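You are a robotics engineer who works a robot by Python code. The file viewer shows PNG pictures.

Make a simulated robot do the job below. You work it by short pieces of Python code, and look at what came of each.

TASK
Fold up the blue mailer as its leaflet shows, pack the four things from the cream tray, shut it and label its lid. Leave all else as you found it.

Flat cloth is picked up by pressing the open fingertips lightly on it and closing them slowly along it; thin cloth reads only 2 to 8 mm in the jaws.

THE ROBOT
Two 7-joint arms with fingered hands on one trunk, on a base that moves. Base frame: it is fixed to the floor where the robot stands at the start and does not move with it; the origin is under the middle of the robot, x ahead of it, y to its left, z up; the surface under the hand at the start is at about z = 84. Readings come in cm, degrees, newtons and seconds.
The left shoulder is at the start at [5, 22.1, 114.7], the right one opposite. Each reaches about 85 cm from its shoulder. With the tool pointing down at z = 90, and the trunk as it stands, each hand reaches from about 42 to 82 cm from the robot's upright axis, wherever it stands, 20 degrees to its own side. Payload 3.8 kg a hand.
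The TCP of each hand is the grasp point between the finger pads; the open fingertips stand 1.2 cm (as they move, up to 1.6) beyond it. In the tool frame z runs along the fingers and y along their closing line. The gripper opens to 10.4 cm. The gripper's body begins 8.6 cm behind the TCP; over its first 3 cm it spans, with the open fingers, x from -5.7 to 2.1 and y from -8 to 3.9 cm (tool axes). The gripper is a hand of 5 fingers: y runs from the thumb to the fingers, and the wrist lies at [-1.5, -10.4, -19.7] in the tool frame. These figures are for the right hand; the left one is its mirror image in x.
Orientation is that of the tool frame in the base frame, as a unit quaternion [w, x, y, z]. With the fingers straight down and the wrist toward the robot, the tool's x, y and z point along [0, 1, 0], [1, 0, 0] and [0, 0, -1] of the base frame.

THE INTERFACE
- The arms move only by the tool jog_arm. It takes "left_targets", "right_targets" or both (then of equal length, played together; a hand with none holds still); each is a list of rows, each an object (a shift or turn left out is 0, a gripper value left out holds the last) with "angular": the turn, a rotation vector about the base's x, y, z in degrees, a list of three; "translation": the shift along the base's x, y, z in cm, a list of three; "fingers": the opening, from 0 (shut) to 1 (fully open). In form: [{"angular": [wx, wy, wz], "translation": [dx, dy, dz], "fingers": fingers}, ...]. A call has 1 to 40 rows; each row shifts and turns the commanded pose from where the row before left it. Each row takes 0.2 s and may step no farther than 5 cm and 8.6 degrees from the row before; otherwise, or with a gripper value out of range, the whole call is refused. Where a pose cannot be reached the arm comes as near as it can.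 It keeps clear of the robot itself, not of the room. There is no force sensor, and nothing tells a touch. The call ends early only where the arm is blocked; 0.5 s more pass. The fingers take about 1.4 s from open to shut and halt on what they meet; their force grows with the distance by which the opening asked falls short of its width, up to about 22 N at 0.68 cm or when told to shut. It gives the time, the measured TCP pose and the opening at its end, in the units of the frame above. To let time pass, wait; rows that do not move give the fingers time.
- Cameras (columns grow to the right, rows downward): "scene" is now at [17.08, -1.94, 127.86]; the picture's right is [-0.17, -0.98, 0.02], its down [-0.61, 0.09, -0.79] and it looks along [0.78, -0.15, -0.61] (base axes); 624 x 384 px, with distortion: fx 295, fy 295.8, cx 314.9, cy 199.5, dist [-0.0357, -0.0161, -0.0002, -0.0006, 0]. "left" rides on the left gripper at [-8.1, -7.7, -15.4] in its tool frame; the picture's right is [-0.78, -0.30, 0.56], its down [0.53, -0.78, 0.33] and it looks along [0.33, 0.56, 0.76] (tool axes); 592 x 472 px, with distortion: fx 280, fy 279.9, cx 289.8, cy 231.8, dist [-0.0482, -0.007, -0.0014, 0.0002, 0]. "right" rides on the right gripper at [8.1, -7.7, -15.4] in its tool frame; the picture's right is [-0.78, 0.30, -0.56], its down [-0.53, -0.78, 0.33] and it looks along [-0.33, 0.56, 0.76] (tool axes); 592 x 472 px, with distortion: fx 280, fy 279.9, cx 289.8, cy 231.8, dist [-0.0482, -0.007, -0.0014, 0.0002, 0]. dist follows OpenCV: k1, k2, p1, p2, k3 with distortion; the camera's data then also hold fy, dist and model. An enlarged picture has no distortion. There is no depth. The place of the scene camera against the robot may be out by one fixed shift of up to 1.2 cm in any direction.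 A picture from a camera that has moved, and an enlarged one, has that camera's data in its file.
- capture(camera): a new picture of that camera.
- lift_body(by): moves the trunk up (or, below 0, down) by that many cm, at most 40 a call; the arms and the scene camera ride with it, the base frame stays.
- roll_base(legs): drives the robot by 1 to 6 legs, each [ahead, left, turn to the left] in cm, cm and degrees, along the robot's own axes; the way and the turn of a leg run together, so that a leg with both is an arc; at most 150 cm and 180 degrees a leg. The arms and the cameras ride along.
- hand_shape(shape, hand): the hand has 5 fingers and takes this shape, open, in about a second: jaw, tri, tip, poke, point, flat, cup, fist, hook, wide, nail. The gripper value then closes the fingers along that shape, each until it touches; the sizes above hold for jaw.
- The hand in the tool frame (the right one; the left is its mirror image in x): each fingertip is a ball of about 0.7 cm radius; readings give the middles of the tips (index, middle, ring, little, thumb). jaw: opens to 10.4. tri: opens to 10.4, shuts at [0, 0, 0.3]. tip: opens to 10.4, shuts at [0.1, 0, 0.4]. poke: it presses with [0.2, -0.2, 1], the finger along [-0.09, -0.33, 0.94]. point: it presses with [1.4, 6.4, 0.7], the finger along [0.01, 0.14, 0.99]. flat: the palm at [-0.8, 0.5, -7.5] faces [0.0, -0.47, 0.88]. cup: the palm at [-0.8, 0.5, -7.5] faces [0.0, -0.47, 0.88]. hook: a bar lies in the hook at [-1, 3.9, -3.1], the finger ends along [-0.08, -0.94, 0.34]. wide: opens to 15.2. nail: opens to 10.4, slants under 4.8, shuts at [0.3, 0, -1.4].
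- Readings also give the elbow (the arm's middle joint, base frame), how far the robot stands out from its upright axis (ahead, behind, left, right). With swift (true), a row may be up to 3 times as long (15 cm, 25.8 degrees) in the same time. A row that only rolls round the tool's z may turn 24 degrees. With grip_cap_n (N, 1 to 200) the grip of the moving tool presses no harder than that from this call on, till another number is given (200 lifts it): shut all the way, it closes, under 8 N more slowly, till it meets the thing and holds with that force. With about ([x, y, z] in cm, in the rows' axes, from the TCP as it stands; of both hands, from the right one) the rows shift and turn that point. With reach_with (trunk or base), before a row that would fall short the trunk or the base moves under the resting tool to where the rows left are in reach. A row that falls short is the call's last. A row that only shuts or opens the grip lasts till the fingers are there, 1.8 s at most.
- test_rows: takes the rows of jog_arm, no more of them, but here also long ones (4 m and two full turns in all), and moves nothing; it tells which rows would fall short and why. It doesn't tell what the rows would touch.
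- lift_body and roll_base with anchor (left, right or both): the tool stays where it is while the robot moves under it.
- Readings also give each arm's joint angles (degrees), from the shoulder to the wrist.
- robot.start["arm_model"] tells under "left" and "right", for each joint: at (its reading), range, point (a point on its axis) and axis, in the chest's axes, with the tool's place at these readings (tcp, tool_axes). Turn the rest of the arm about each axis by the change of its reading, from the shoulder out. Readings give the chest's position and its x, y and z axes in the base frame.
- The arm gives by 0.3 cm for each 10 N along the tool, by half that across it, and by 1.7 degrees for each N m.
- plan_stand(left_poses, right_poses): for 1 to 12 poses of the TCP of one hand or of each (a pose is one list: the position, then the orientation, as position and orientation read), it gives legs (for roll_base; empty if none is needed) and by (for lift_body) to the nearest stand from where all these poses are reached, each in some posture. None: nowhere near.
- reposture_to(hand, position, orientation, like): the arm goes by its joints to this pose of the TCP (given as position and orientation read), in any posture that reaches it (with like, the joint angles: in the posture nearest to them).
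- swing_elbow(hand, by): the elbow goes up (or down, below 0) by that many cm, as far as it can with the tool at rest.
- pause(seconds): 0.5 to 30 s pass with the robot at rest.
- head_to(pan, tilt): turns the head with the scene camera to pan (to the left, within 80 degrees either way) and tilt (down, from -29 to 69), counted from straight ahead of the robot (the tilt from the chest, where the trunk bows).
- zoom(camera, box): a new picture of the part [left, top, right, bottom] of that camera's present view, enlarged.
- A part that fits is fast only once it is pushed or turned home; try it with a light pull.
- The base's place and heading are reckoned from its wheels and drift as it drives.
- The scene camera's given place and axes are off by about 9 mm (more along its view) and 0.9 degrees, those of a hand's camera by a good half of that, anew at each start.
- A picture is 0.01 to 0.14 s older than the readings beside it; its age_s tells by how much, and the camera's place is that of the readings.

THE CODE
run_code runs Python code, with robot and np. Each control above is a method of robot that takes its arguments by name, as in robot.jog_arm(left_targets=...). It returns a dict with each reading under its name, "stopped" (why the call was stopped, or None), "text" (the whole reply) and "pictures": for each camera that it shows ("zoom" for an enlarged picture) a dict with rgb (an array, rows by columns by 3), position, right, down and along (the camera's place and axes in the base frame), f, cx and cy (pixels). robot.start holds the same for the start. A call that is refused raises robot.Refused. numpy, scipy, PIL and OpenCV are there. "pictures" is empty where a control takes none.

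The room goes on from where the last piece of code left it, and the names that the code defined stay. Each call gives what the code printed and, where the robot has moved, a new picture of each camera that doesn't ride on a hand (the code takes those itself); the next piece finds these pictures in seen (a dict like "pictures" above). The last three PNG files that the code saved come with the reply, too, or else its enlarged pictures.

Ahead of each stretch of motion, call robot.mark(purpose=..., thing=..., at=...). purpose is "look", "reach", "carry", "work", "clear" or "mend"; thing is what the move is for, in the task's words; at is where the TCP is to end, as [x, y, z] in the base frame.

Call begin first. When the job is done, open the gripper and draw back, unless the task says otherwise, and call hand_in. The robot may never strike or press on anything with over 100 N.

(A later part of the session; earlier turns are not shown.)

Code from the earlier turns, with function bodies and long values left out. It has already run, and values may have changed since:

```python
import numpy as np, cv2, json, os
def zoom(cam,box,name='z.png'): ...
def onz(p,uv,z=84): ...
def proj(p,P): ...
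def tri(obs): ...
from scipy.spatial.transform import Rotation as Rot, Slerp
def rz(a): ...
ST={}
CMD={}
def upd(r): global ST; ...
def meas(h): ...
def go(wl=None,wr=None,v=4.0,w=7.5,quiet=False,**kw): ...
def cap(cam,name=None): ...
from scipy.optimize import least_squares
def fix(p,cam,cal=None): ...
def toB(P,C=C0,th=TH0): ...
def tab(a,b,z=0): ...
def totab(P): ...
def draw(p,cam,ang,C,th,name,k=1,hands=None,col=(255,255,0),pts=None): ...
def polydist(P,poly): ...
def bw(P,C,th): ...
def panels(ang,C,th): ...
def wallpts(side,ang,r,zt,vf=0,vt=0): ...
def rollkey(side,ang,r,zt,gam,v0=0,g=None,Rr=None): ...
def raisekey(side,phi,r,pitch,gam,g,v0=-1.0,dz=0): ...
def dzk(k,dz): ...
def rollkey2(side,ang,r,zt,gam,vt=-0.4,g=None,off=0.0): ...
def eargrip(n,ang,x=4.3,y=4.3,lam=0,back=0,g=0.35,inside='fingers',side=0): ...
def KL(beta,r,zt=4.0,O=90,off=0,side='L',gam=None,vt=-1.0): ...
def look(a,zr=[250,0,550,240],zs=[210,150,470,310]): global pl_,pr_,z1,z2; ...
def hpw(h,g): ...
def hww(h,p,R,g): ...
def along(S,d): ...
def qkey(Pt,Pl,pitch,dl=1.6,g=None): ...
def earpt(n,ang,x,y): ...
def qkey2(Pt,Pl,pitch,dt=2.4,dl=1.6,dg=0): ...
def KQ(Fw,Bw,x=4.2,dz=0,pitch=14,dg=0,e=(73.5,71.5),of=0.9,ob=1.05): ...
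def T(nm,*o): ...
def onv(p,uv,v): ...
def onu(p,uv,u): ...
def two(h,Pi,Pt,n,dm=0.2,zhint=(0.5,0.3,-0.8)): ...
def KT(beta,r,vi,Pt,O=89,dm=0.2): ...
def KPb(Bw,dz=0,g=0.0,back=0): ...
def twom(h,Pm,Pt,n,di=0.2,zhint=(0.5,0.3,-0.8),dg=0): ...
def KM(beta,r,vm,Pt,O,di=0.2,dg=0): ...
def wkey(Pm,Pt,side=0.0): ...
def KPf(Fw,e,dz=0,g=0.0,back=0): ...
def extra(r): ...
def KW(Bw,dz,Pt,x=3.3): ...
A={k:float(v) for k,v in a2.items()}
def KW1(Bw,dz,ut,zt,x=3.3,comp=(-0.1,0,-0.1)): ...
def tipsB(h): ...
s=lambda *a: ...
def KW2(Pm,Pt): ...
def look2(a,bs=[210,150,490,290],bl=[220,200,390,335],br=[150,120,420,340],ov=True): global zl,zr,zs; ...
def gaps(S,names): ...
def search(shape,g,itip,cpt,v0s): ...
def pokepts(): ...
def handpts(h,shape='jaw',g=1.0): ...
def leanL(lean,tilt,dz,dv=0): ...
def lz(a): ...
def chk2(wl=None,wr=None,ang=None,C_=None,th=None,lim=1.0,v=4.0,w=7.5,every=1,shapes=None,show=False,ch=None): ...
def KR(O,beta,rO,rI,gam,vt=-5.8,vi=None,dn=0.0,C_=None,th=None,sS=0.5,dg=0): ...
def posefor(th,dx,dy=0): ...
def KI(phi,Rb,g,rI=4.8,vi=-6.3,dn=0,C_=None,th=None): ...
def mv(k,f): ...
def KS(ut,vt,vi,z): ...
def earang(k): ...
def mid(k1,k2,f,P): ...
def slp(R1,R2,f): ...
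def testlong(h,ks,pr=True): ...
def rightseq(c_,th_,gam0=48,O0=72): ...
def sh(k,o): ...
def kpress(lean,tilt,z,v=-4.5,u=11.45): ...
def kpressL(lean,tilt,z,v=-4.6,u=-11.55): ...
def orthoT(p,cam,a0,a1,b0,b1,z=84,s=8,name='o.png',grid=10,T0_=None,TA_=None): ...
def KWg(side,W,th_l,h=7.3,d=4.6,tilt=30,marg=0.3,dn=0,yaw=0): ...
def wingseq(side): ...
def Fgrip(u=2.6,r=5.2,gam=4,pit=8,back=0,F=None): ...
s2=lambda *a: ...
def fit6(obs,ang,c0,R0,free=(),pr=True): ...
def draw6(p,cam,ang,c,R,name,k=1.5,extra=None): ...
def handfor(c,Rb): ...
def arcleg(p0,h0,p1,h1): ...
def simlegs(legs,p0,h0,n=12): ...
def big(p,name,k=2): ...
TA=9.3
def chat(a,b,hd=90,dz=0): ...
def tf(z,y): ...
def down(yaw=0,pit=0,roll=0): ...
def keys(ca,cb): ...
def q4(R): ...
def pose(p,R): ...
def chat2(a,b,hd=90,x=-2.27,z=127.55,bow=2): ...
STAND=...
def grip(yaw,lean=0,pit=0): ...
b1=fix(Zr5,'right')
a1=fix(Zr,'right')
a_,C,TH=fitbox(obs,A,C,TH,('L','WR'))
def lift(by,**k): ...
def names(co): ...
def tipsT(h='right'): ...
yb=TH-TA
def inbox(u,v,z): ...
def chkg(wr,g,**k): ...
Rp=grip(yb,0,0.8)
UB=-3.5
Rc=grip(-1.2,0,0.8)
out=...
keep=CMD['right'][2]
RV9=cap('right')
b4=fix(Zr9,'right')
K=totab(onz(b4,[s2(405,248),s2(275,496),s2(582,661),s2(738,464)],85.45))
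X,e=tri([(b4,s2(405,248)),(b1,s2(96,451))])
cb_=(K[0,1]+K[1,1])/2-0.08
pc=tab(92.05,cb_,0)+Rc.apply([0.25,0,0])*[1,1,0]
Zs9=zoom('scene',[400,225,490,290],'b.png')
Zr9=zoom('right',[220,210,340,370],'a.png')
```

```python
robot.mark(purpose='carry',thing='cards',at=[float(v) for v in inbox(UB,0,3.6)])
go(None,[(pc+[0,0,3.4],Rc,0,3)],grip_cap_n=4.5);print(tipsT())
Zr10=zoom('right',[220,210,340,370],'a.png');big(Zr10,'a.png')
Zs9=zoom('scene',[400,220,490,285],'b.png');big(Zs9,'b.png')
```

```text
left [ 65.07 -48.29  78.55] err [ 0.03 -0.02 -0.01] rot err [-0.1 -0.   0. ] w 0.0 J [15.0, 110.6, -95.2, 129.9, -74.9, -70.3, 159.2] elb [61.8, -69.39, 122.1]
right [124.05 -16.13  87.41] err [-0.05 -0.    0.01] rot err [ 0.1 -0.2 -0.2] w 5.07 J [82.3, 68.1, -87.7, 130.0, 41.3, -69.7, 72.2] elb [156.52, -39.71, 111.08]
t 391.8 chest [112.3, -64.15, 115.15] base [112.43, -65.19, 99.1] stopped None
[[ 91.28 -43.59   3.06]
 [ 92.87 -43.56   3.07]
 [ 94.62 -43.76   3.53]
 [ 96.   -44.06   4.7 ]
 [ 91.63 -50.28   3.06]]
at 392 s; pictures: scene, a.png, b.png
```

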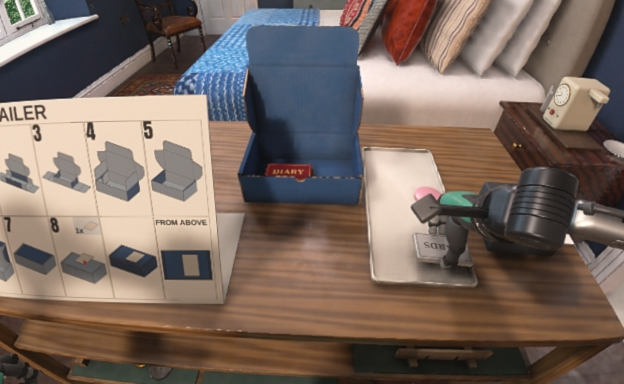

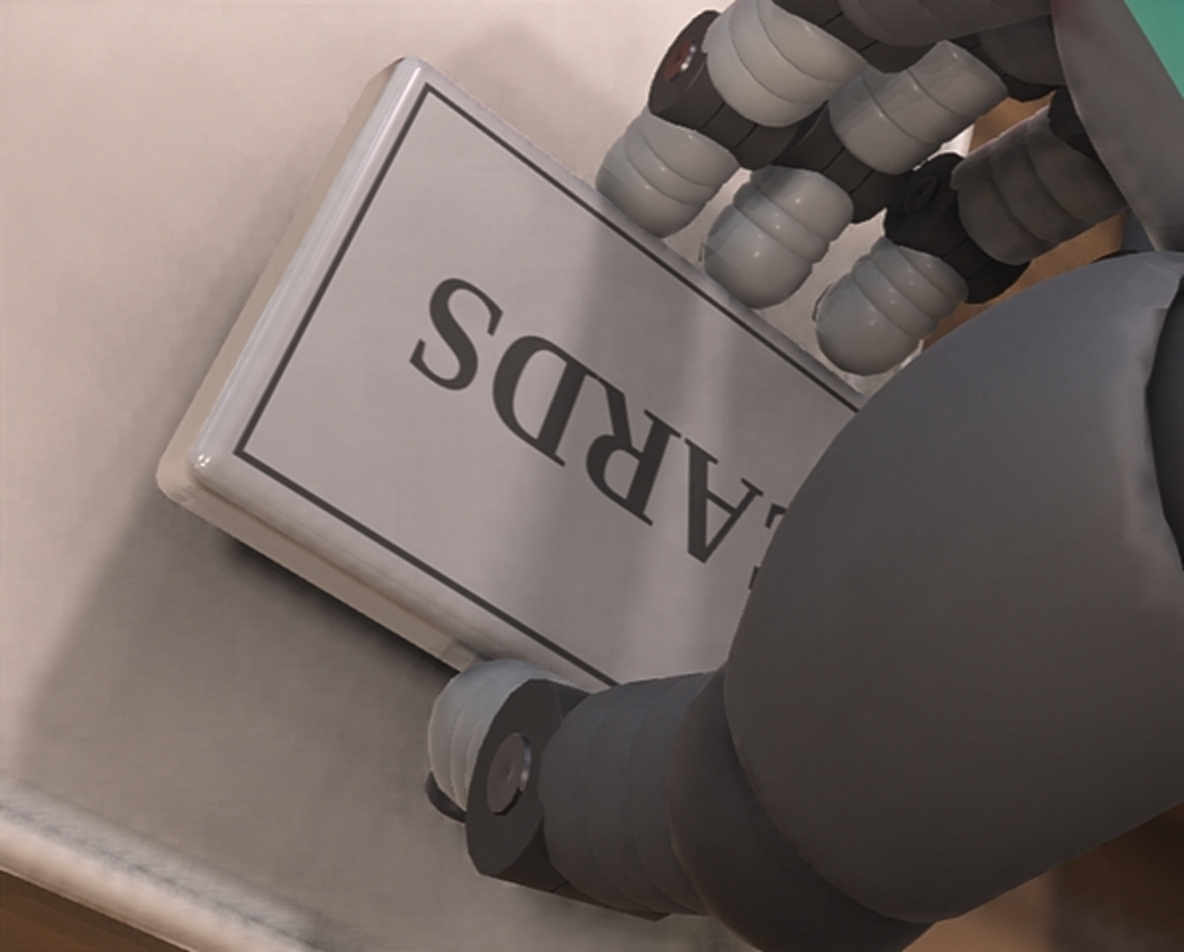

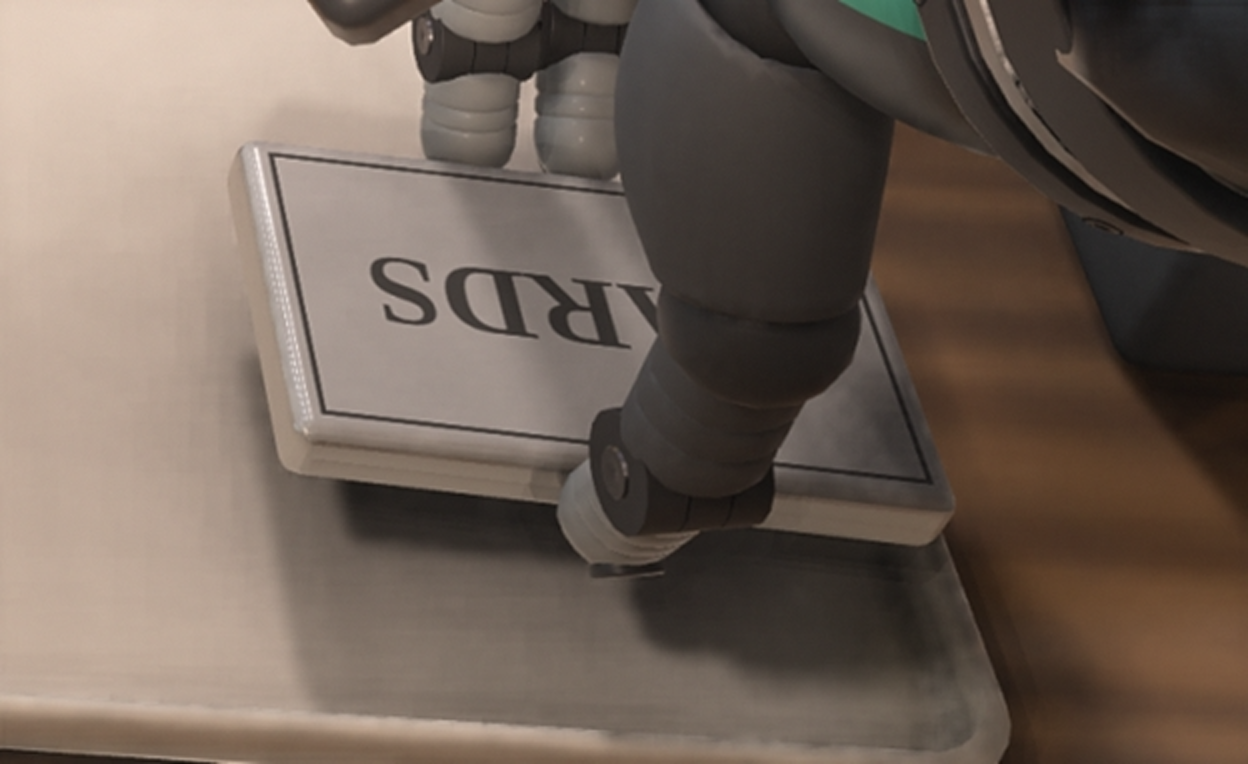

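```python
def planepose(pa,pb_,z,poly,cam='right'):
    ga=cv2.cvtColor(np.ascontiguousarray(pa['rgb']),cv2.COLOR_RGB2GRAY);gb=cv2.cvtColor(np.ascontiguousarray(pb_['rgb']),cv2.COLOR_RGB2GRAY)
    m=np.zeros_like(ga);cv2.fillPoly(m,[np.array(poly,np.int32)],255)
    k=cv2.goodFeaturesToTrack(ga,80,0.05,5,mask=m);k2,st,_=cv2.calcOpticalFlowPyrLK(ga,gb,k,None,winSize=(17,17),maxLevel=3)
    k=k[st[:,0]==1,0];k2=k2[st[:,0]==1,0];qa_=fix(pa,cam);qb_=fix(pb_,cam);P=onz(qa_,k,z);c=P.mean(0)
    f=lambda x:(proj(qb_,c+x[:3]+Rot.from_rotvec(x[3:],degrees=True).apply(P-c))-k2).ravel()
    s_=least_squares(f,np.r_[qb_['position']-qa_['position'],0,0,0],loss='soft_l1',f_scale=0.4);print(len(k),'pts rms',np.median(np.abs(s_.fun)).round(2))
    return c,s_.x
c_c,xx=planepose(Zr9,Zr10,85.27,[(203,36),(300,100),(400,175),(370,290),(320,335),(104,234)])
Q=Rot.from_rotvec(xx[3:],degrees=True);print(totab(c_c),rz(-TA).apply(xx[:3]),rz(-TA).apply(xx[3:]))
p,R=meas('right');tw=p+R.apply(ST['right_fingertips']);print('tips over the case top',totab(Q.inv().apply(tw-c_c-xx[:3])+c_c)-[0,0,1.27])
```

```text
43 pts rms 0.12
[[ 91.42 -46.7    1.27]] [ 0.16 -0.02  1.64] [-1.13  3.45 -1.89]
tips over the case top [[ 91.01 -43.59   0.18]
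 [ 92.59 -43.5    0.3 ]
 [ 94.32 -43.66   0.85]
 [ 95.63 -43.94   2.1 ]
 [ 91.58 -50.26   0.09]]
at 392 s; pictures: none, as the robot has not moved
```

```python
r=robot.pause(seconds=1.2);upd(r);print(ST['time'],ST['right_width'])
Zr11=zoom('right',[220,210,340,370],'a.png');big(Zr11,'a.png')
def casefit(Z):
    c_c,xx=planepose(Zr9,Z,85.27,[(203,36),(300,100),(400,175),(370,290),(320,335),(104,234)])
    Q=Rot.from_rotvec(xx[3:],degrees=True);print(rz(-TA).apply(xx[:3]),rz(-TA).apply(xx[3:]))
    p,R=meas('right');tw=p+R.apply(ST['right_fingertips']);print('tips over the case top',(totab(Q.inv().apply(tw-c_c-xx[:3])+c_c)-[0,0,1.27])[:,2])
casefit(Zr11)
```

```text
393.0 5.07
43 pts rms 0.12
[ 0.15 -0.01  1.66] [-1.13  3.46 -1.86]
tips over the case top [0.17 0.28 0.84 2.09 0.07]
at 393 s; pictures: scene, a.png
```

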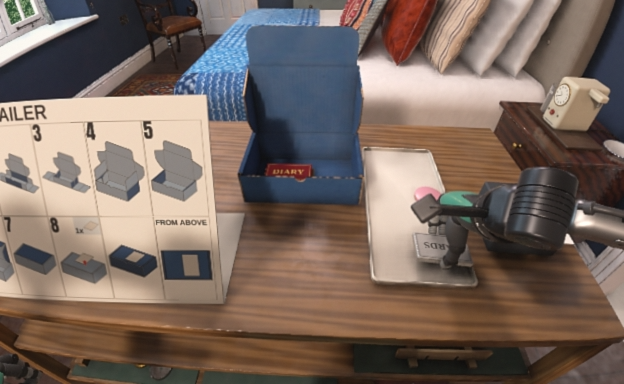

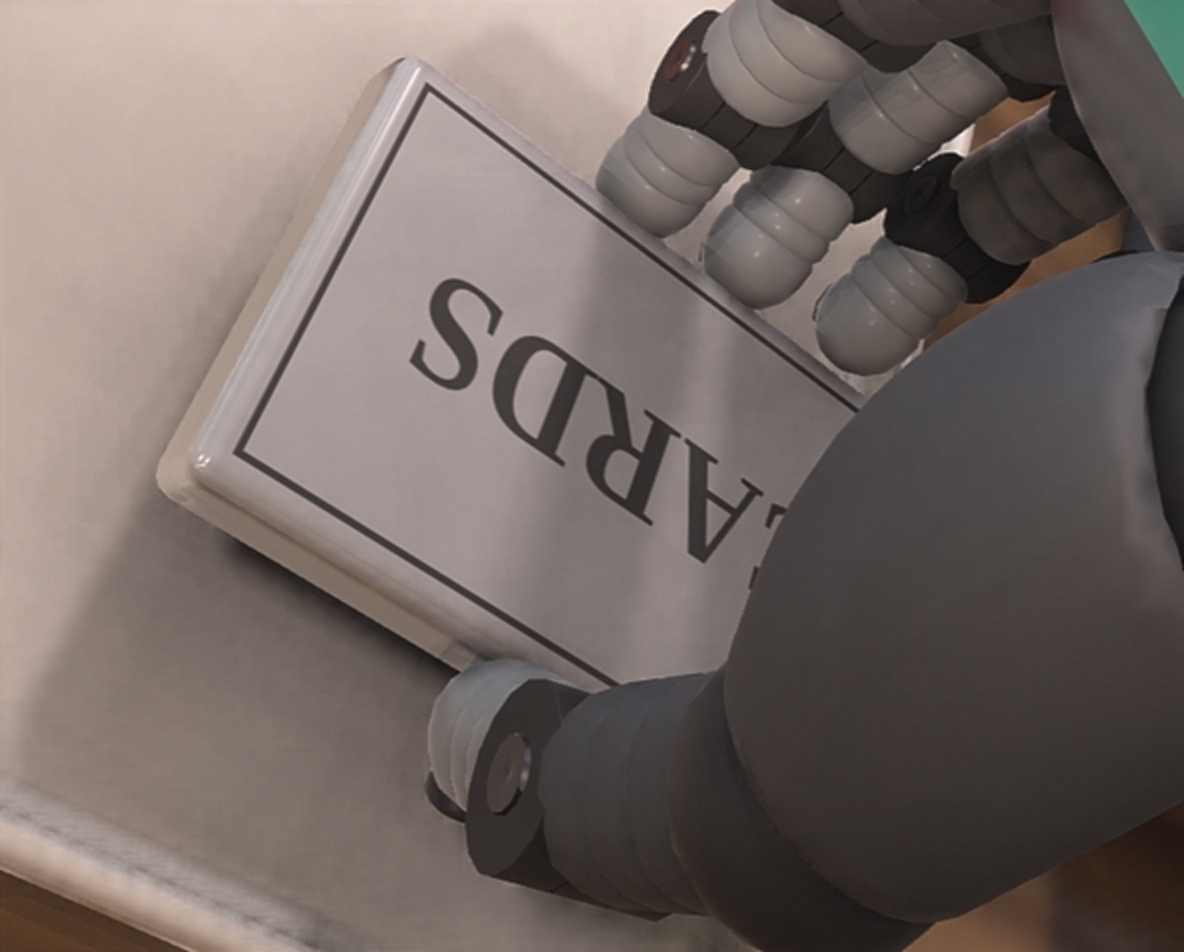

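```python
Rp=grip(yb+1.5,3.5,1.5)
wr=[(pc+[-1,0.3,6],Rc,0),(tab(82,-41,10.5),Rc,0),(inbox(3.5,-7,11),Rp,0),(inbox(-0.3,-1,10.7),Rp,0),(inbox(UB,0.1,7.5),Rp,0),(inbox(UB,0.1,4.8),Rp,0,2),(inbox(UB,0.1,3.8),Rp,0,2)]
chkg(wr,0.42,lim=1.6)
go(None,wr,v=3)
Zr12=zoom('right',[170,170,400,400],'a.png');big(Zr12,'a.png')
Zs8=zoom('scene',[220,90,400,215],'b.png');big(Zs8,'b.png')
```

```text
15 right [93.5 -1.  87.8] [ 89.  -4. -88.  49.  47. -65.  58.] 
left [ 65.07 -48.31  78.54] err [ 0.03 -0.04 -0.02] rot err [-0.1 -0.   0. ] w 0.0 J [15.0, 110.6, -95.2, 129.9, -74.9, -70.3, 159.2] elb [61.8, -69.39, 122.1]
right [93.32 -1.01 87.95] err [-0.22  0.01  0.15] rot err [ 0.4  0.  -0.1] w 5.06 J [88.4, -4.3, -86.9, 48.8, 45.8, -65.7, 57.6] elb [123.64, -29.63, 109.66]
t 397.7 chest [112.29, -64.17, 115.14] base [112.43, -65.19, 99.1] stopped None
at 398 s; pictures: scene, a.png, b.png
```

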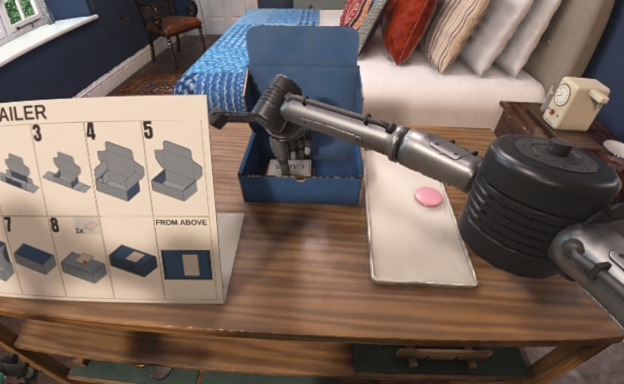

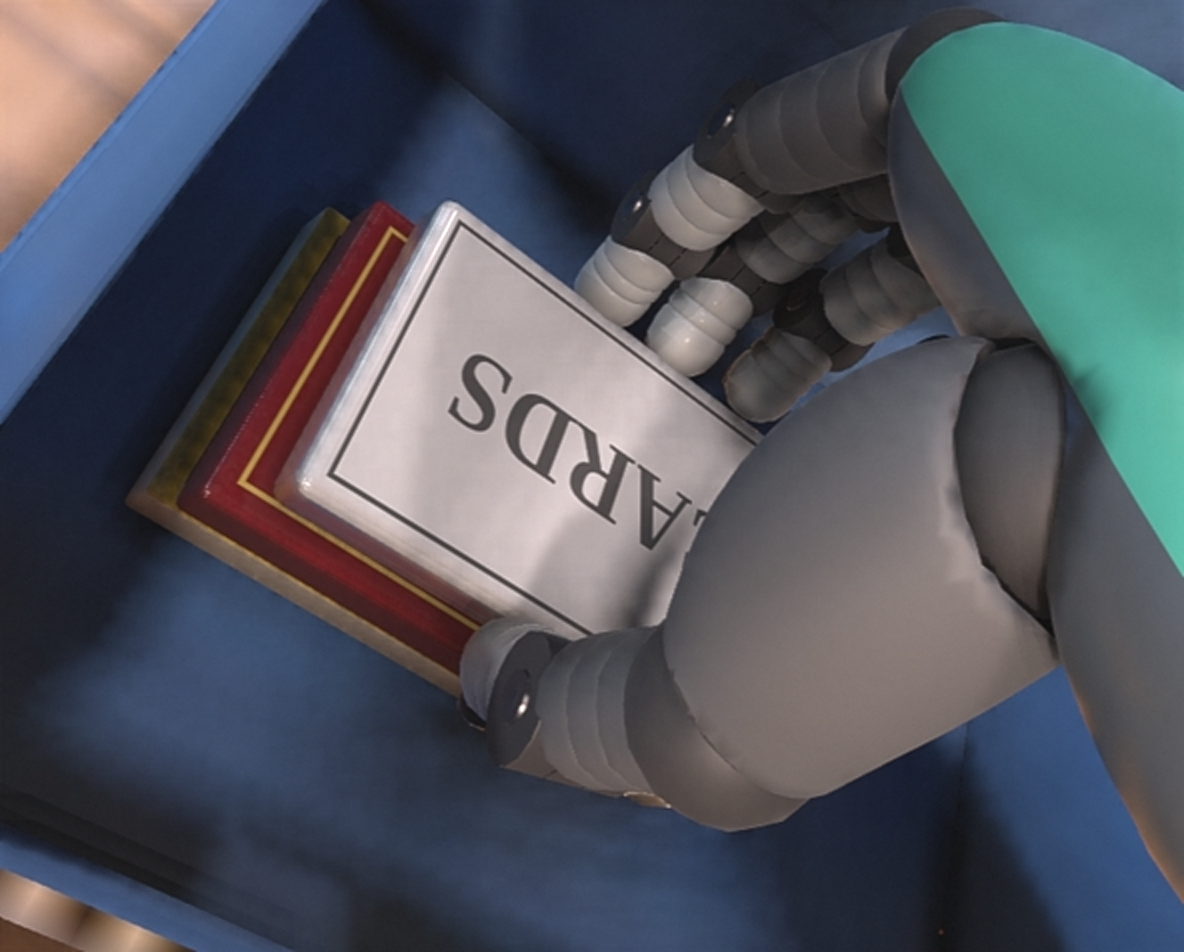

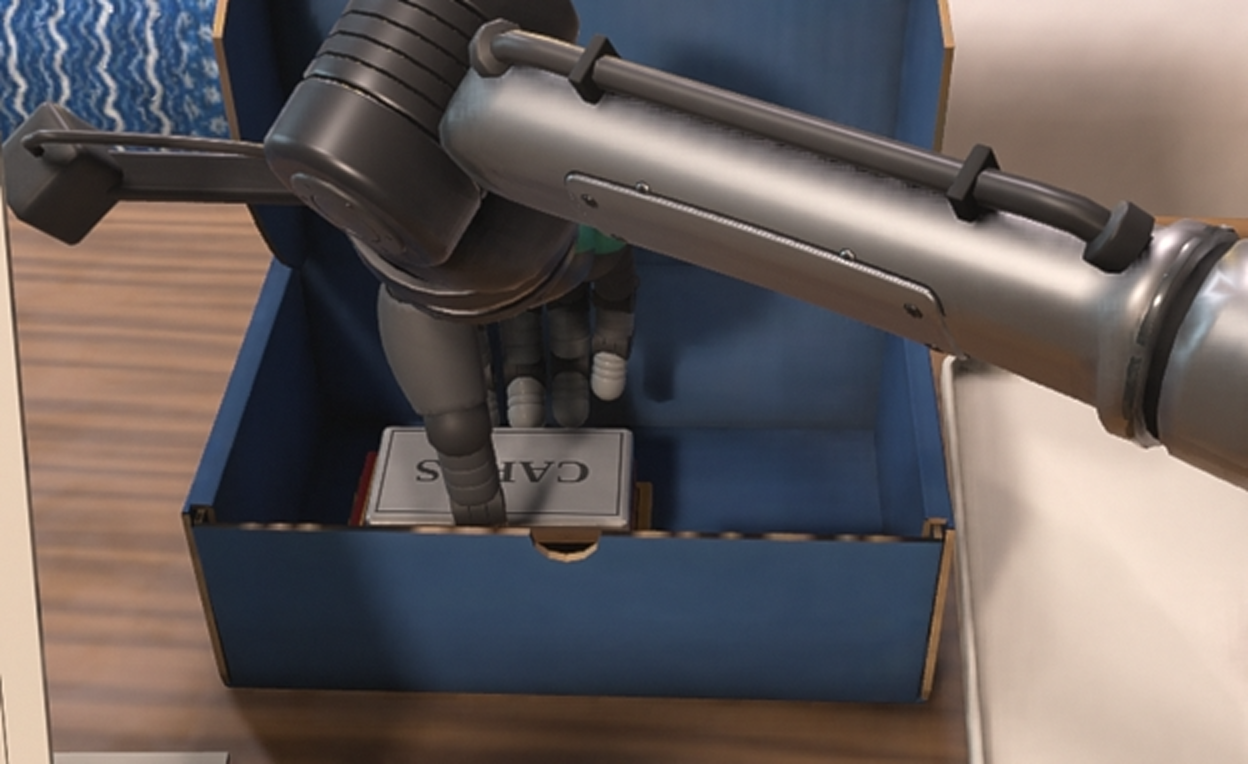

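```python
Rk=grip(30,0,0.8);pk=tab(93.5,-32.25,0)+Rk.apply([0.25,0.15,0])*[1,1,0]
out=[(inbox(UB,0,7.5),Rp,0.445,2),(inbox(-0.3,-1,10.7),Rp,0.445),(inbox(3.5,-6.5,11),grip(8,2,1),0.445),(inbox(14,-8,11.3),grip(20,1,1),0.445),(pk+[-1,-0.5,8.5],Rk,0.445),(pk+[0,0,2.9],Rk,0.445,2)]
bl=np.array([tab(100.3,-45.5,8.2),tab(114,-45.5,8.2),tab(114,-33,8.2),tab(100.3,-33,8.2)]);STAND['disp']=bl;STAND['dispL']=np.array([tab(100.3,-45.5,0),tab(100.3,-33,0),tab(100.3,-33,8.2),tab(100.3,-45.5,8.2)])
keep=CMD['right'][2];CMD['right'][2]=0.45;chk2(None,out+[(pk+[0,0,1.5],Rk,0.445)],lim=1.6);CMD['right'][2]=keep
robot.mark(purpose='clear',thing='cards',at=[float(v) for v in inbox(-0.3,-1,10.7)])
go(None,[(inbox(UB,0.1,3.7),Rp,0.445,1),(None,None,0.445,1)]+out[:2],quiet=True)
RV9=cap('right')
robot.mark(purpose='reach',thing='pink compact',at=[float(v) for v in pk+[0,0,1.5]])
go(None,out[2:]);print(tipsT())
Zr9=zoom('right',[170,170,400,400],'a.png');big(Zr9,'a.png')
Zs9=zoom('scene',[230,130,500,300],'b.png');big(Zs9,'b.png');big(RV9,'c.png')
```

```text
14 right [123.2  -1.6  85.5] [ 79.  53. -79.  88.  75. -47.   6.] table:0.5(mid9)
left [ 65.07 -48.31  78.55] err [ 0.03 -0.04 -0.01] rot err [-0.1 -0.   0. ] w 0.0 J [15.0, 110.3, -95.2, 129.8, -74.8, -70.3, 159.1] elb [61.8, -69.39, 122.1]
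right [123.11  -1.56  86.8 ] err [-0.05  0.07 -0.1 ] rot err [ 0.2 -0.2 -0.1] w 6.69 J [81.5, 53.3, -80.7, 88.7, 75.7, -48.0, 7.0] elb [151.69, -34.21, 109.63]
t 401.8 chest [112.21, -64.16, 115.1] base [112.43, -65.19, 99.1] stopped None
[[ 90.61 -28.87   2.47]
 [ 92.1  -28.04   2.45]
 [ 93.59 -27.21   2.9 ]
 [ 94.63 -26.33   4.16]
 [ 95.27 -35.82   2.51]]
at 402 s; pictures: scene, a.png, b.png, c.png
```

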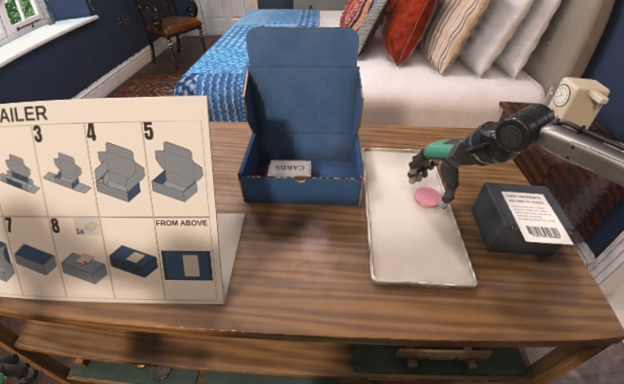

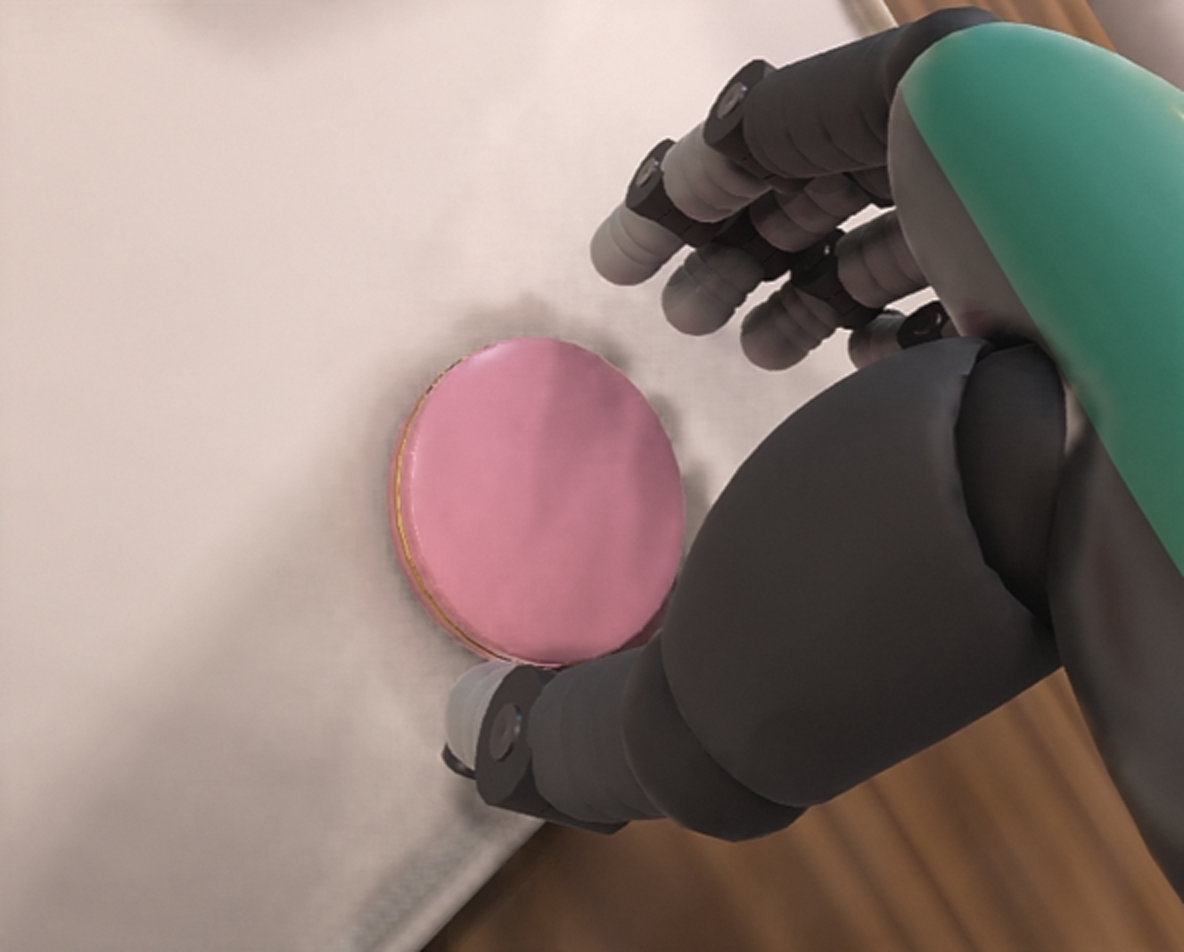

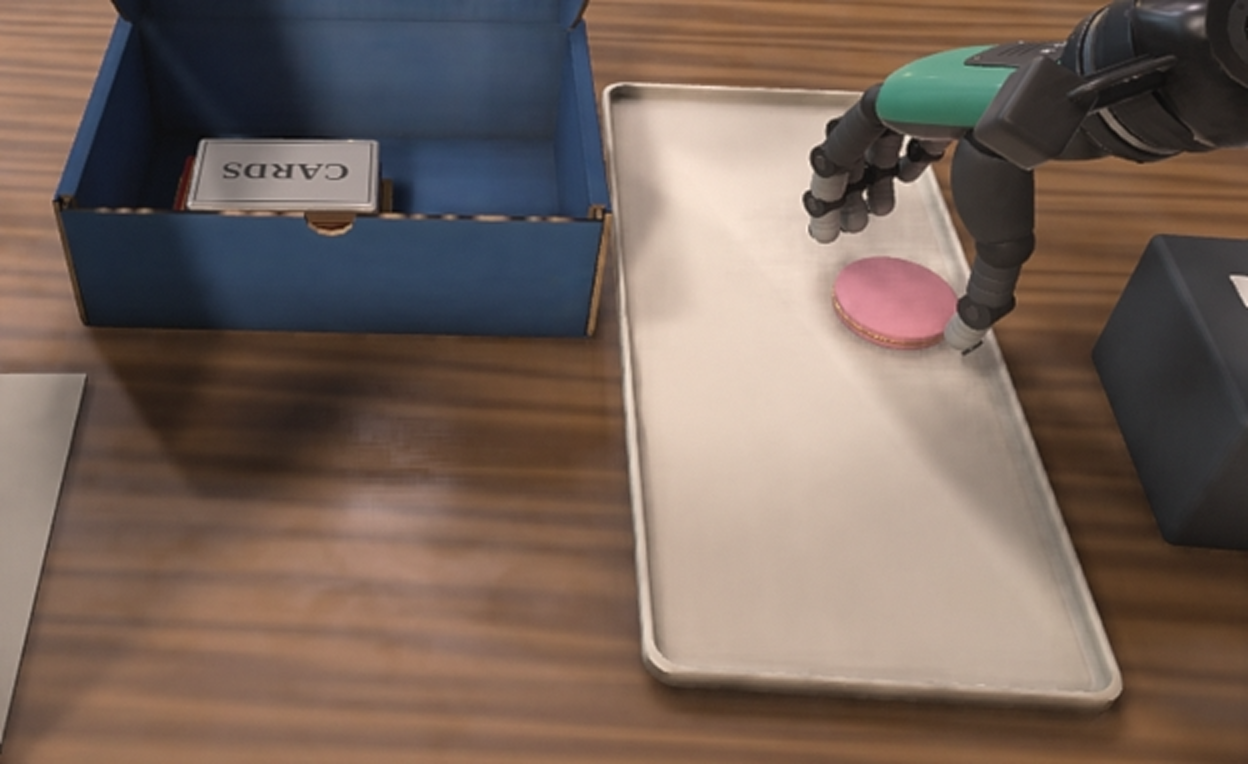

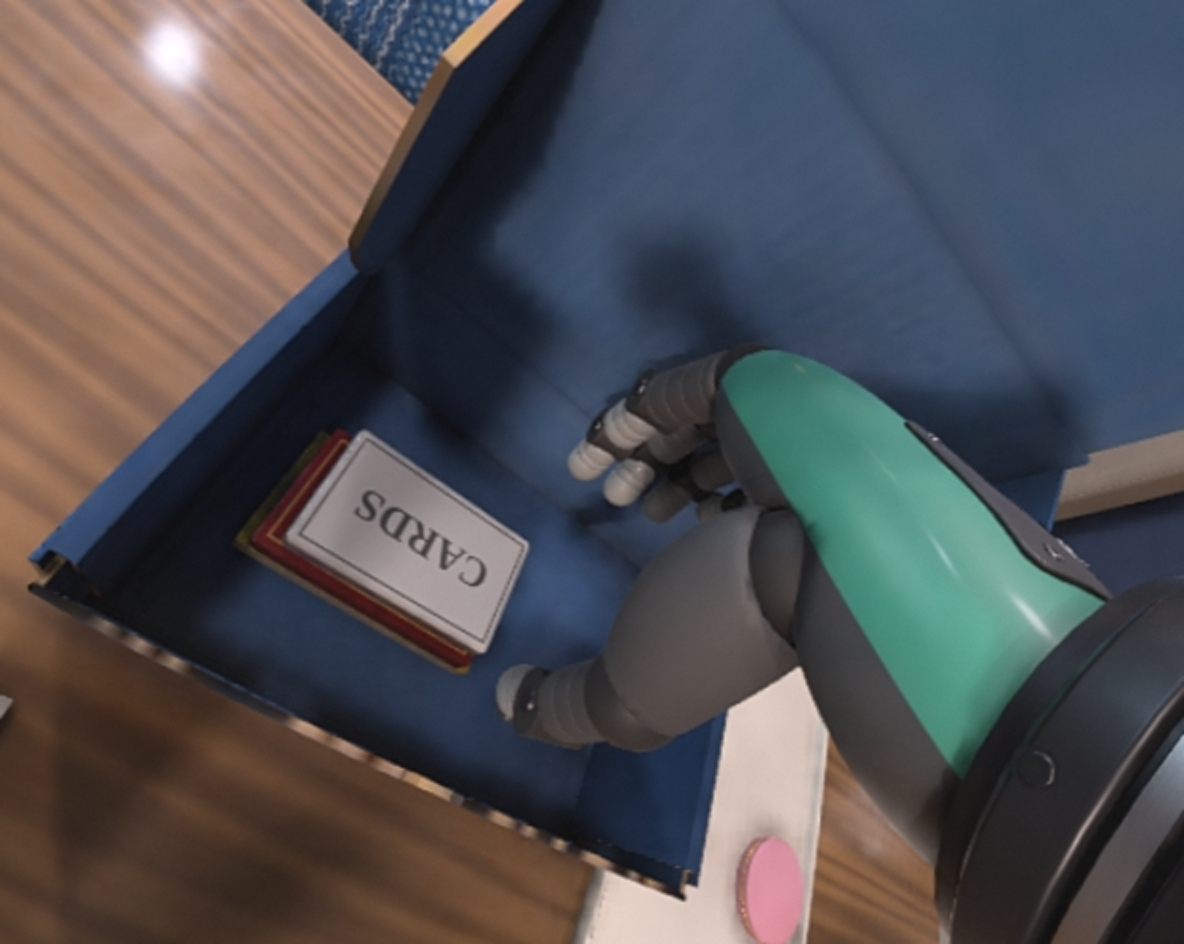

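```python
def circ(P):
    Am=np.c_[2*P[:,:2],np.ones(len(P))];s_=np.linalg.lstsq(Am,(P[:,:2]**2).sum(1),rcond=None)[0];return s_[:2],np.sqrt(s_[2]+s_[0]**2+s_[1]**2)
b4=fix(Zr9,'right')
for z in(85.3,85.6,85.9):
    P1=totab(onz(b4,[s2(*u) for u in[(535,338),(620,372),(672,450),(684,520),(408,470),(425,565),(465,630),(540,665),(450,375)]],z))
    P2=totab(onz(a1,[s2(*u) for u in[(690,506),(760,555),(850,690),(904,870),(880,941),(810,915),(720,775),(660,610),(655,535)]],z))
    print(z,circ(P1),circ(P2))
```

```text
85.3 (array([ 93.56, -32.04]), np.float64(2.798459272425687)) (array([ 93.92, -31.91]), np.float64(2.870643458643401))
85.6 (array([ 93.5 , -32.23]), np.float64(2.7479095808426104)) (array([ 93.34, -32.21]), np.float64(2.8147233782634804))
85.9 (array([ 93.44, -32.42]), np.float64(2.6973598892667763)) (array([ 92.77, -32.52]), np.float64(2.758803297885708))
at 402 s; pictures: none, as the robot has not moved
```

```python
go(None,[(pk+[0,0,1.45],Rk,0.445,3)]);print(tipsT())
go(None,[(None,None,0.0,1)],grip_cap_n=6);print(tipsT())
Zr9=zoom('right',[170,170,400,400],'a.png');big(Zr9,'a.png')
Rp=grip(28,0,0.8);U2,V2=5.9,-1.0
wr=[(pk+[0,0,4.5],Rk,0,2),(tab(89,-35,10.8),Rk,0),(inbox(12,-8,11.2),Rp,0),(inbox(6,-6.5,11),Rp,0),(inbox(U2-0.3,V2-0.8,9.5),Rp,0),(inbox(U2,V2,6),Rp,0),(inbox(U2,V2,2.6),Rp,0,2)]
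chkg(wr+[(inbox(U2,V2,1.4),Rp,0)],0.445,lim=1.8)
```

```text
left [ 65.06 -48.33  78.54] err [ 0.02 -0.06 -0.02] rot err [-0.1 -0.   0. ] w 0.0 J [15.0, 110.3, -95.2, 129.8, -74.8, -70.3, 159.1] elb [61.8, -69.39, 122.1]
right [123.13  -1.56  85.58] err [-0.03  0.07  0.13] rot err [ 0.2 -0.3 -0.1] w 6.7 J [80.2, 52.8, -81.0, 87.9, 75.0, -46.8, 6.8] elb [151.68, -34.38, 108.94]
t 402.9 chest [112.2, -64.19, 115.11] base [112.43, -65.19, 99.1] stopped None
[[ 90.63 -28.88   1.24]
 [ 92.12 -28.04   1.22]
 [ 93.61 -27.21   1.67]
 [ 94.65 -26.33   2.93]
 [ 95.4  -35.86   1.25]]
left [ 65.08 -48.33  78.54] err [ 0.04 -0.06 -0.02] rot err [-0.1 -0.   0. ] w 0.0 J [15.0, 110.3, -95.2, 129.8, -74.8, -70.3, 159.1] elb [61.8, -69.39, 122.1]
right [123.13  -1.59  85.59] err [-0.03  0.04  0.14] rot err [ 0.1 -0.4 -0.1] w 5.4 J [80.3, 52.7, -81.0, 87.9, 75.0, -46.9, 6.9] elb [151.68, -34.38, 108.94]
t 403.6 chest [112.21, -64.19, 115.1] base [112.43, -65.19, 99.1] stopped None
[[ 91.07 -29.72   1.2 ]
 [ 92.43 -28.79   1.18]
 [ 93.92 -27.93   1.65]
 [ 95.15 -27.08   2.9 ]
 [ 95.08 -35.49   1.21]]
8 right [107.2  -5.9  95.1]  WR:1.5(lit3)
10 right [103.5  -3.4  94.2]  F:1.4(thumb9) WR:1.0(lit0)
11 right [102.8  -1.2  93.5]  WR:0.6(palm)
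12 right [103.   -0.3  90. ]  WR:0.1(palm)
13 right [103.   -0.3  88.3]  WR:0.1(palm)
14 right [103.   -0.3  86.6]  table:1.6(mid9) bot:1.3(mid9) WR:0.3(palm) SR:1.6(lit2) IR:1.5(lit2)
15 right [103.   -0.3  85.4] [ 84.  21. -84.  68.  62. -51.  25.] table:0.4(mid9) bot:0.1(mid9) WR:0.5(lit0) SR:1.3(lit1) IR:1.2(lit2)
at 404 s; pictures: scene, a.png
```

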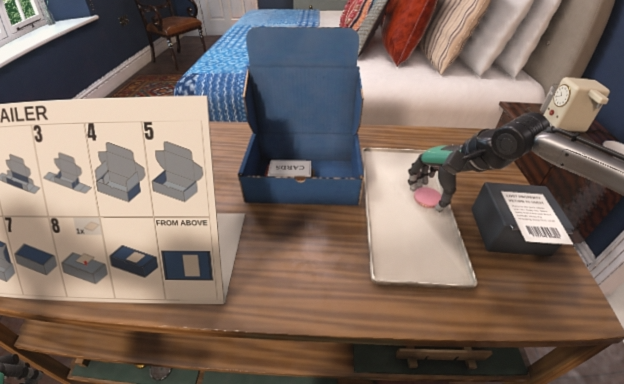

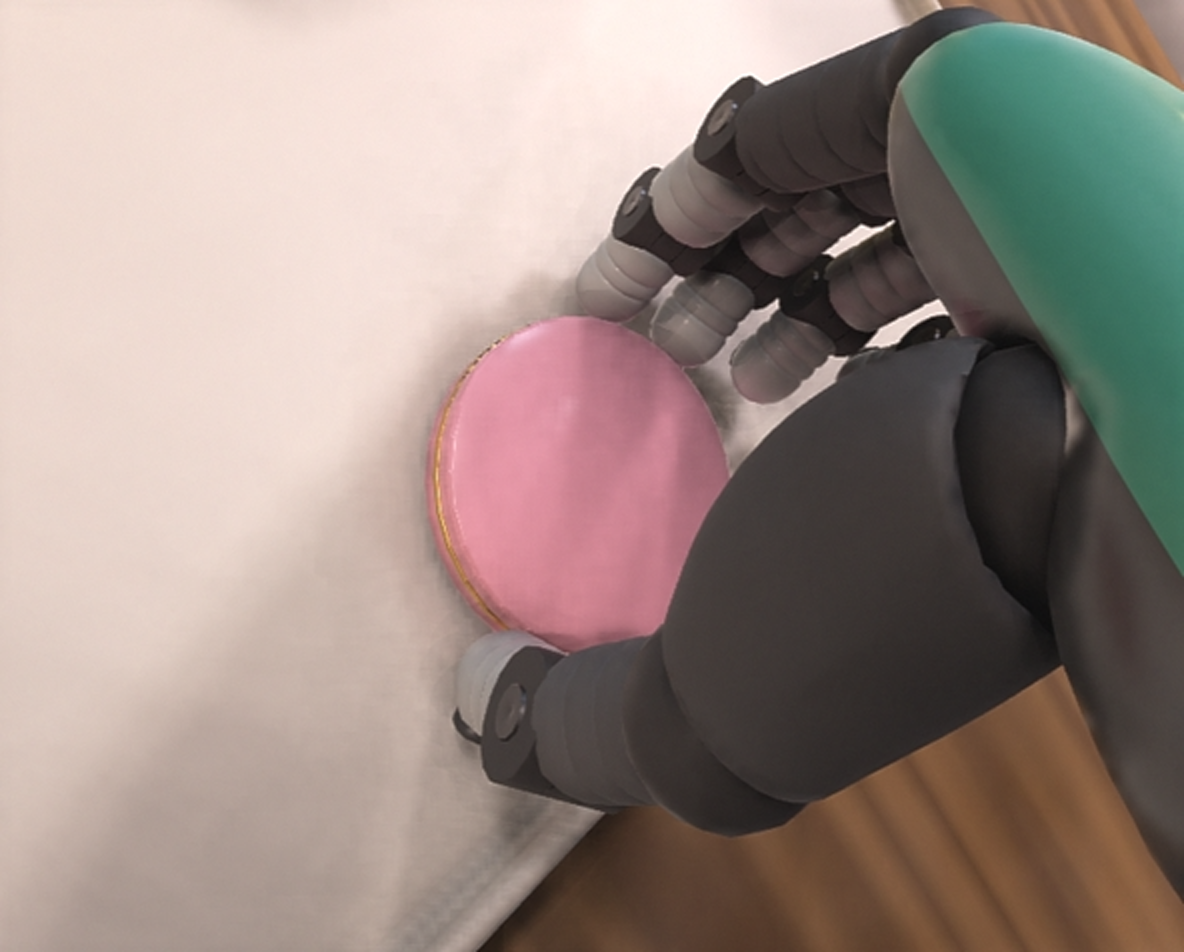

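```python
ppA,FRA=panels(A,C,TH)
stack=[bw(np.array([[2.2,-3.2,z],[2.2,2.8,z],[-8.7,2.8,z],[-8.7,-3.2,z]]),C,TH) for z in(0.5,1.1)]+[bw(np.array([[1.6,-3,z],[1.6,3,z],[-8.2,3,z],[-8.2,-3,z]]),C,TH) for z in(2.2,3.2)]
def score(u,v,yaw,lean):
    R=grip(yaw,lean,0.8);m=9
    for z in(1.4,4,7):
        S=hww('right',inbox(u,v,z),R,0.43)
        for n in('F','B','L','WR','IR','SR'): m=min(m,(polydist(S[:,:3],ppA[n])-S[:,3]-0.2).min())
        if z==1.4:
            for P in stack: m=min(m,(polydist(S[:,:3],P)-S[:,3]).min()+0.3)
    c=toB(inbox(u,v,1)+R.apply([-0.25,-0.3,0]),C,TH).ravel()
    return min(m,c[0]-2.8-2.2+0.4)
res=[(round(score(u,v,yaw,lean),2),u,v,yaw,lean) for u in(5.0,5.4,5.8) for v in(-1.8,-1,0) for yaw in(20,30,40) for lean in(0,4)]
print(sorted(res)[::-1][:8])
```

```text
[(np.float64(0.91), 5.4, -1, 20, 4), (np.float64(0.86), 5.4, 0, 20, 4), (np.float64(0.77), 5.4, -1.8, 20, 4), (np.float64(0.73), 5.0, 0, 20, 4), (np.float64(0.72), 5.8, -1.8, 30, 4), (np.float64(0.66), 5.8, -1, 30, 4), (np.float64(0.58), 5.8, -1.8, 20, 4), (np.float64(0.57), 5.0, 0, 20, 0)]
at 404 s; pictures: none, as the robot has not moved
```

```python
Rp=grip(21,4,0.8);U2,V2=5.5,-1.2
wr=[(None,None,0,2),(pk+[0,0,4.5],Rk,0,2),(tab(89,-35.5,10.8),Rk,0),(inbox(12,-8.5,11.2),Rp,0),(inbox(5,-6.8,11),Rp,0),(inbox(U2-1.0,V2-0.8,10),Rp,0),(inbox(U2-0.3,V2,6),Rp,0),(inbox(U2,V2,2.4),Rp,0,2)]
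chkg(wr[1:],0.42,lim=1.2)
robot.mark(purpose='carry',thing='pink compact',at=[float(v) for v in inbox(U2,V2,1.5)])
go(None,wr,v=3.2);print(tipsT())
Zr12=zoom('right',[170,170,400,400],'a.png');big(Zr12,'a.png')
Zs8=zoom('scene',[220,90,400,215],'b.png');big(Zs8,'b.png')
```

```text
15 right [102.6  -0.6  86.4] [ 86.  19. -86.  71.  53. -57.  38.] bot:1.1(idx9) WR:1.1(lit0)
left [ 65.07 -48.28  78.55] err [ 0.03 -0.01 -0.01] rot err [-0.1 -0.   0. ] w 0.0 J [15.0, 110.3, -95.2, 129.8, -74.8, -70.3, 159.1] elb [61.8, -69.39, 122.1]
right [102.62  -0.49  86.35] err [-0.    0.09 -0.05] rot err [-0.1 -0.2 -0. ] w 4.78 J [85.4, 18.5, -85.2, 70.4, 53.0, -57.1, 37.5] elb [135.13, -27.87, 108.82]
t 407.9 chest [112.21, -64.13, 115.12] base [112.43, -65.19, 99.1] stopped None
[[ 71.56 -25.22   1.91]
 [ 73.   -24.47   2.11]
 [ 74.81 -24.56   2.61]
 [ 76.14 -23.96   3.9 ]
 [ 74.58 -30.98   2.02]]
at 408 s; pictures: scene, a.png, b.png
```

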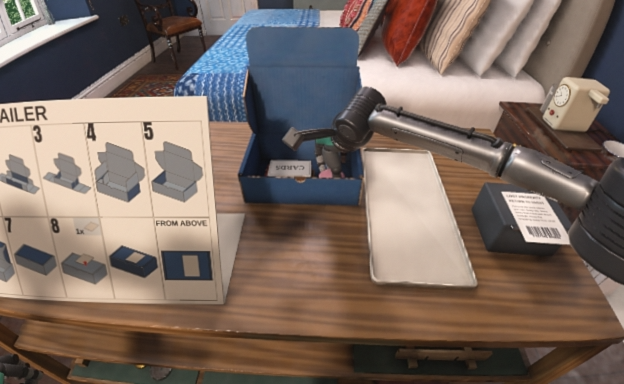

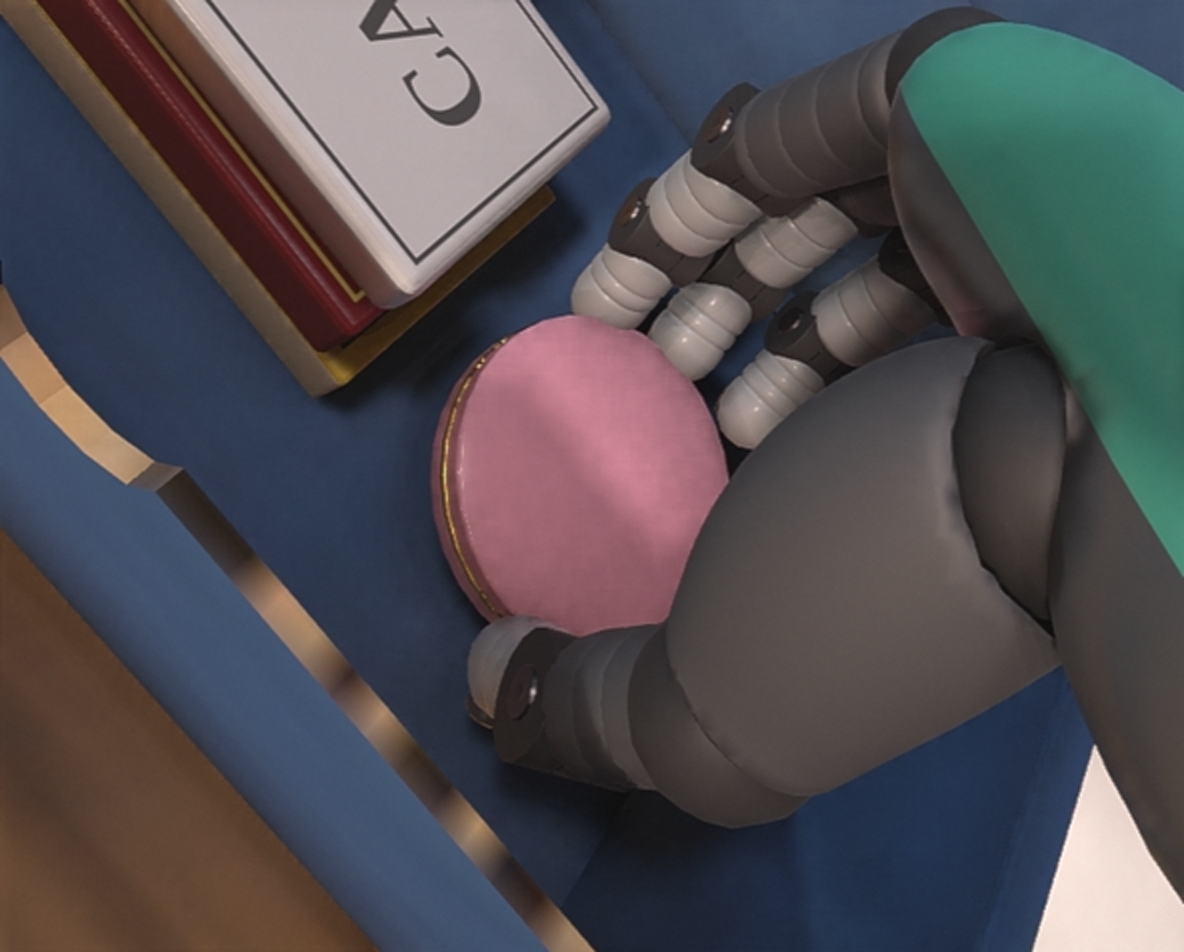

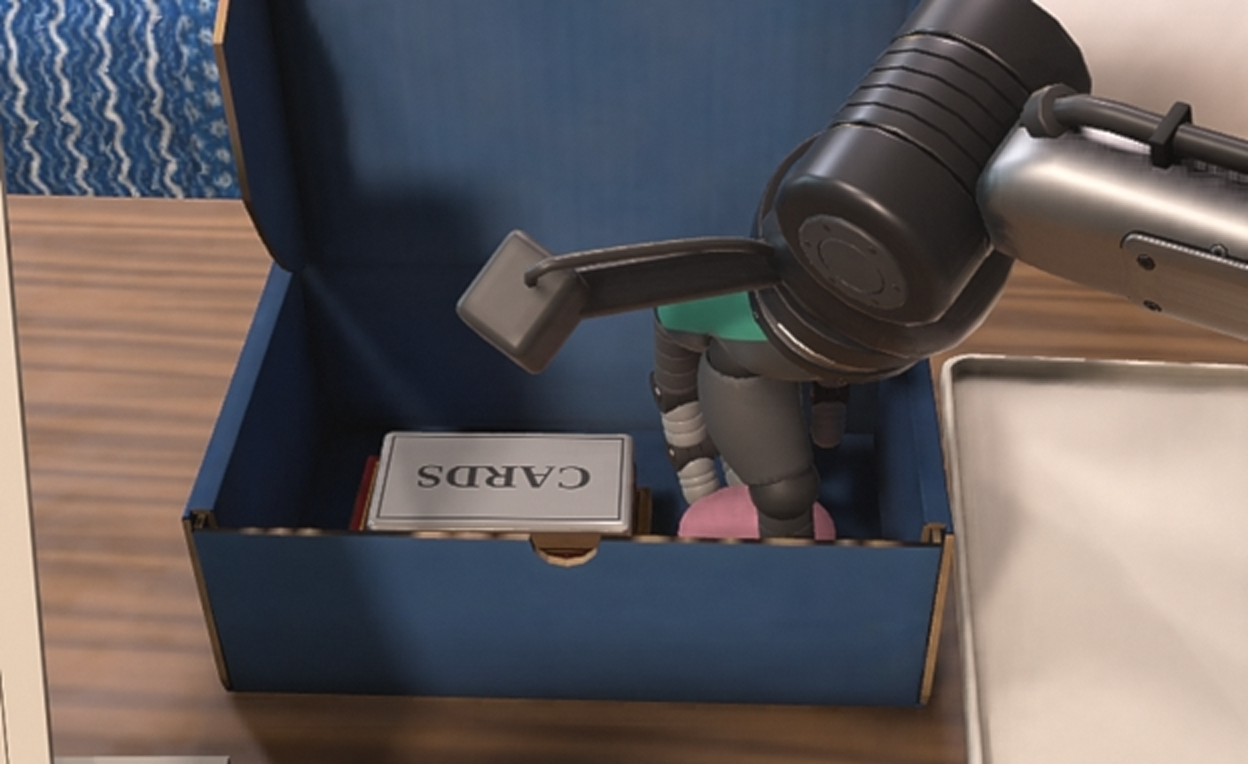

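```python
go(None,[(inbox(U2,V2,1.4),Rp,0,2)],quiet=True);print(meas('right')[0]-CMD['right'][0])
robot.mark(purpose='clear',thing='pink compact',at=[float(v) for v in inbox(U2-1,V2-1,11)])
go(None,[(None,None,0.43,1),(inbox(U2-0.3,V2,6),Rp,0.43,2),(inbox(U2-1.5,V2-1.2,12),grip(14,3,5),0.40)])
RV13=cap('right');SV13=cap('scene');draw(RV13,'right',A,C,TH,'a.png',k=2)
Zs13=zoom('scene',[215,15,395,215],'b.png');big(Zs13,'b.png')
pp,FR=panels(A,np.zeros(3),0)
for n in('L','T'): print(n,FR[n][0].as_matrix().round(2).tolist(),FR[n][1])
```

```text
[0.08 0.07 0.19]
left [ 65.06 -48.31  78.52] err [ 0.02 -0.04 -0.04] rot err [-0.1 -0.   0. ] w 0.0 J [15.0, 110.3, -95.2, 129.7, -74.8, -70.3, 159.1] elb [62.16, -69.33, 122.01]
right [101.26  -2.02  95.95] err [-0.12  0.03 -0.05] rot err [-0.   0.2  0.1] w 6.0 J [93.2, 20.2, -83.1, 80.0, 51.6, -67.3, 50.0] elb [136.28, -27.44, 112.65]
t 411.0 chest [112.12, -64.25, 115.23] base [112.43, -65.19, 99.1] stopped None
L [[1.0, 0.0, 0.0], [0.0, -0.08, -1.0], [0.0, 1.0, -0.08]] [0.   7.73 7.6 ]
T [[1.0, 0.0, 0.0], [0.0, -0.08, -1.0], [0.0, 1.0, -0.08]] [ 0.    6.57 22.35]
at 411 s; pictures: scene, a.png, b.png
```

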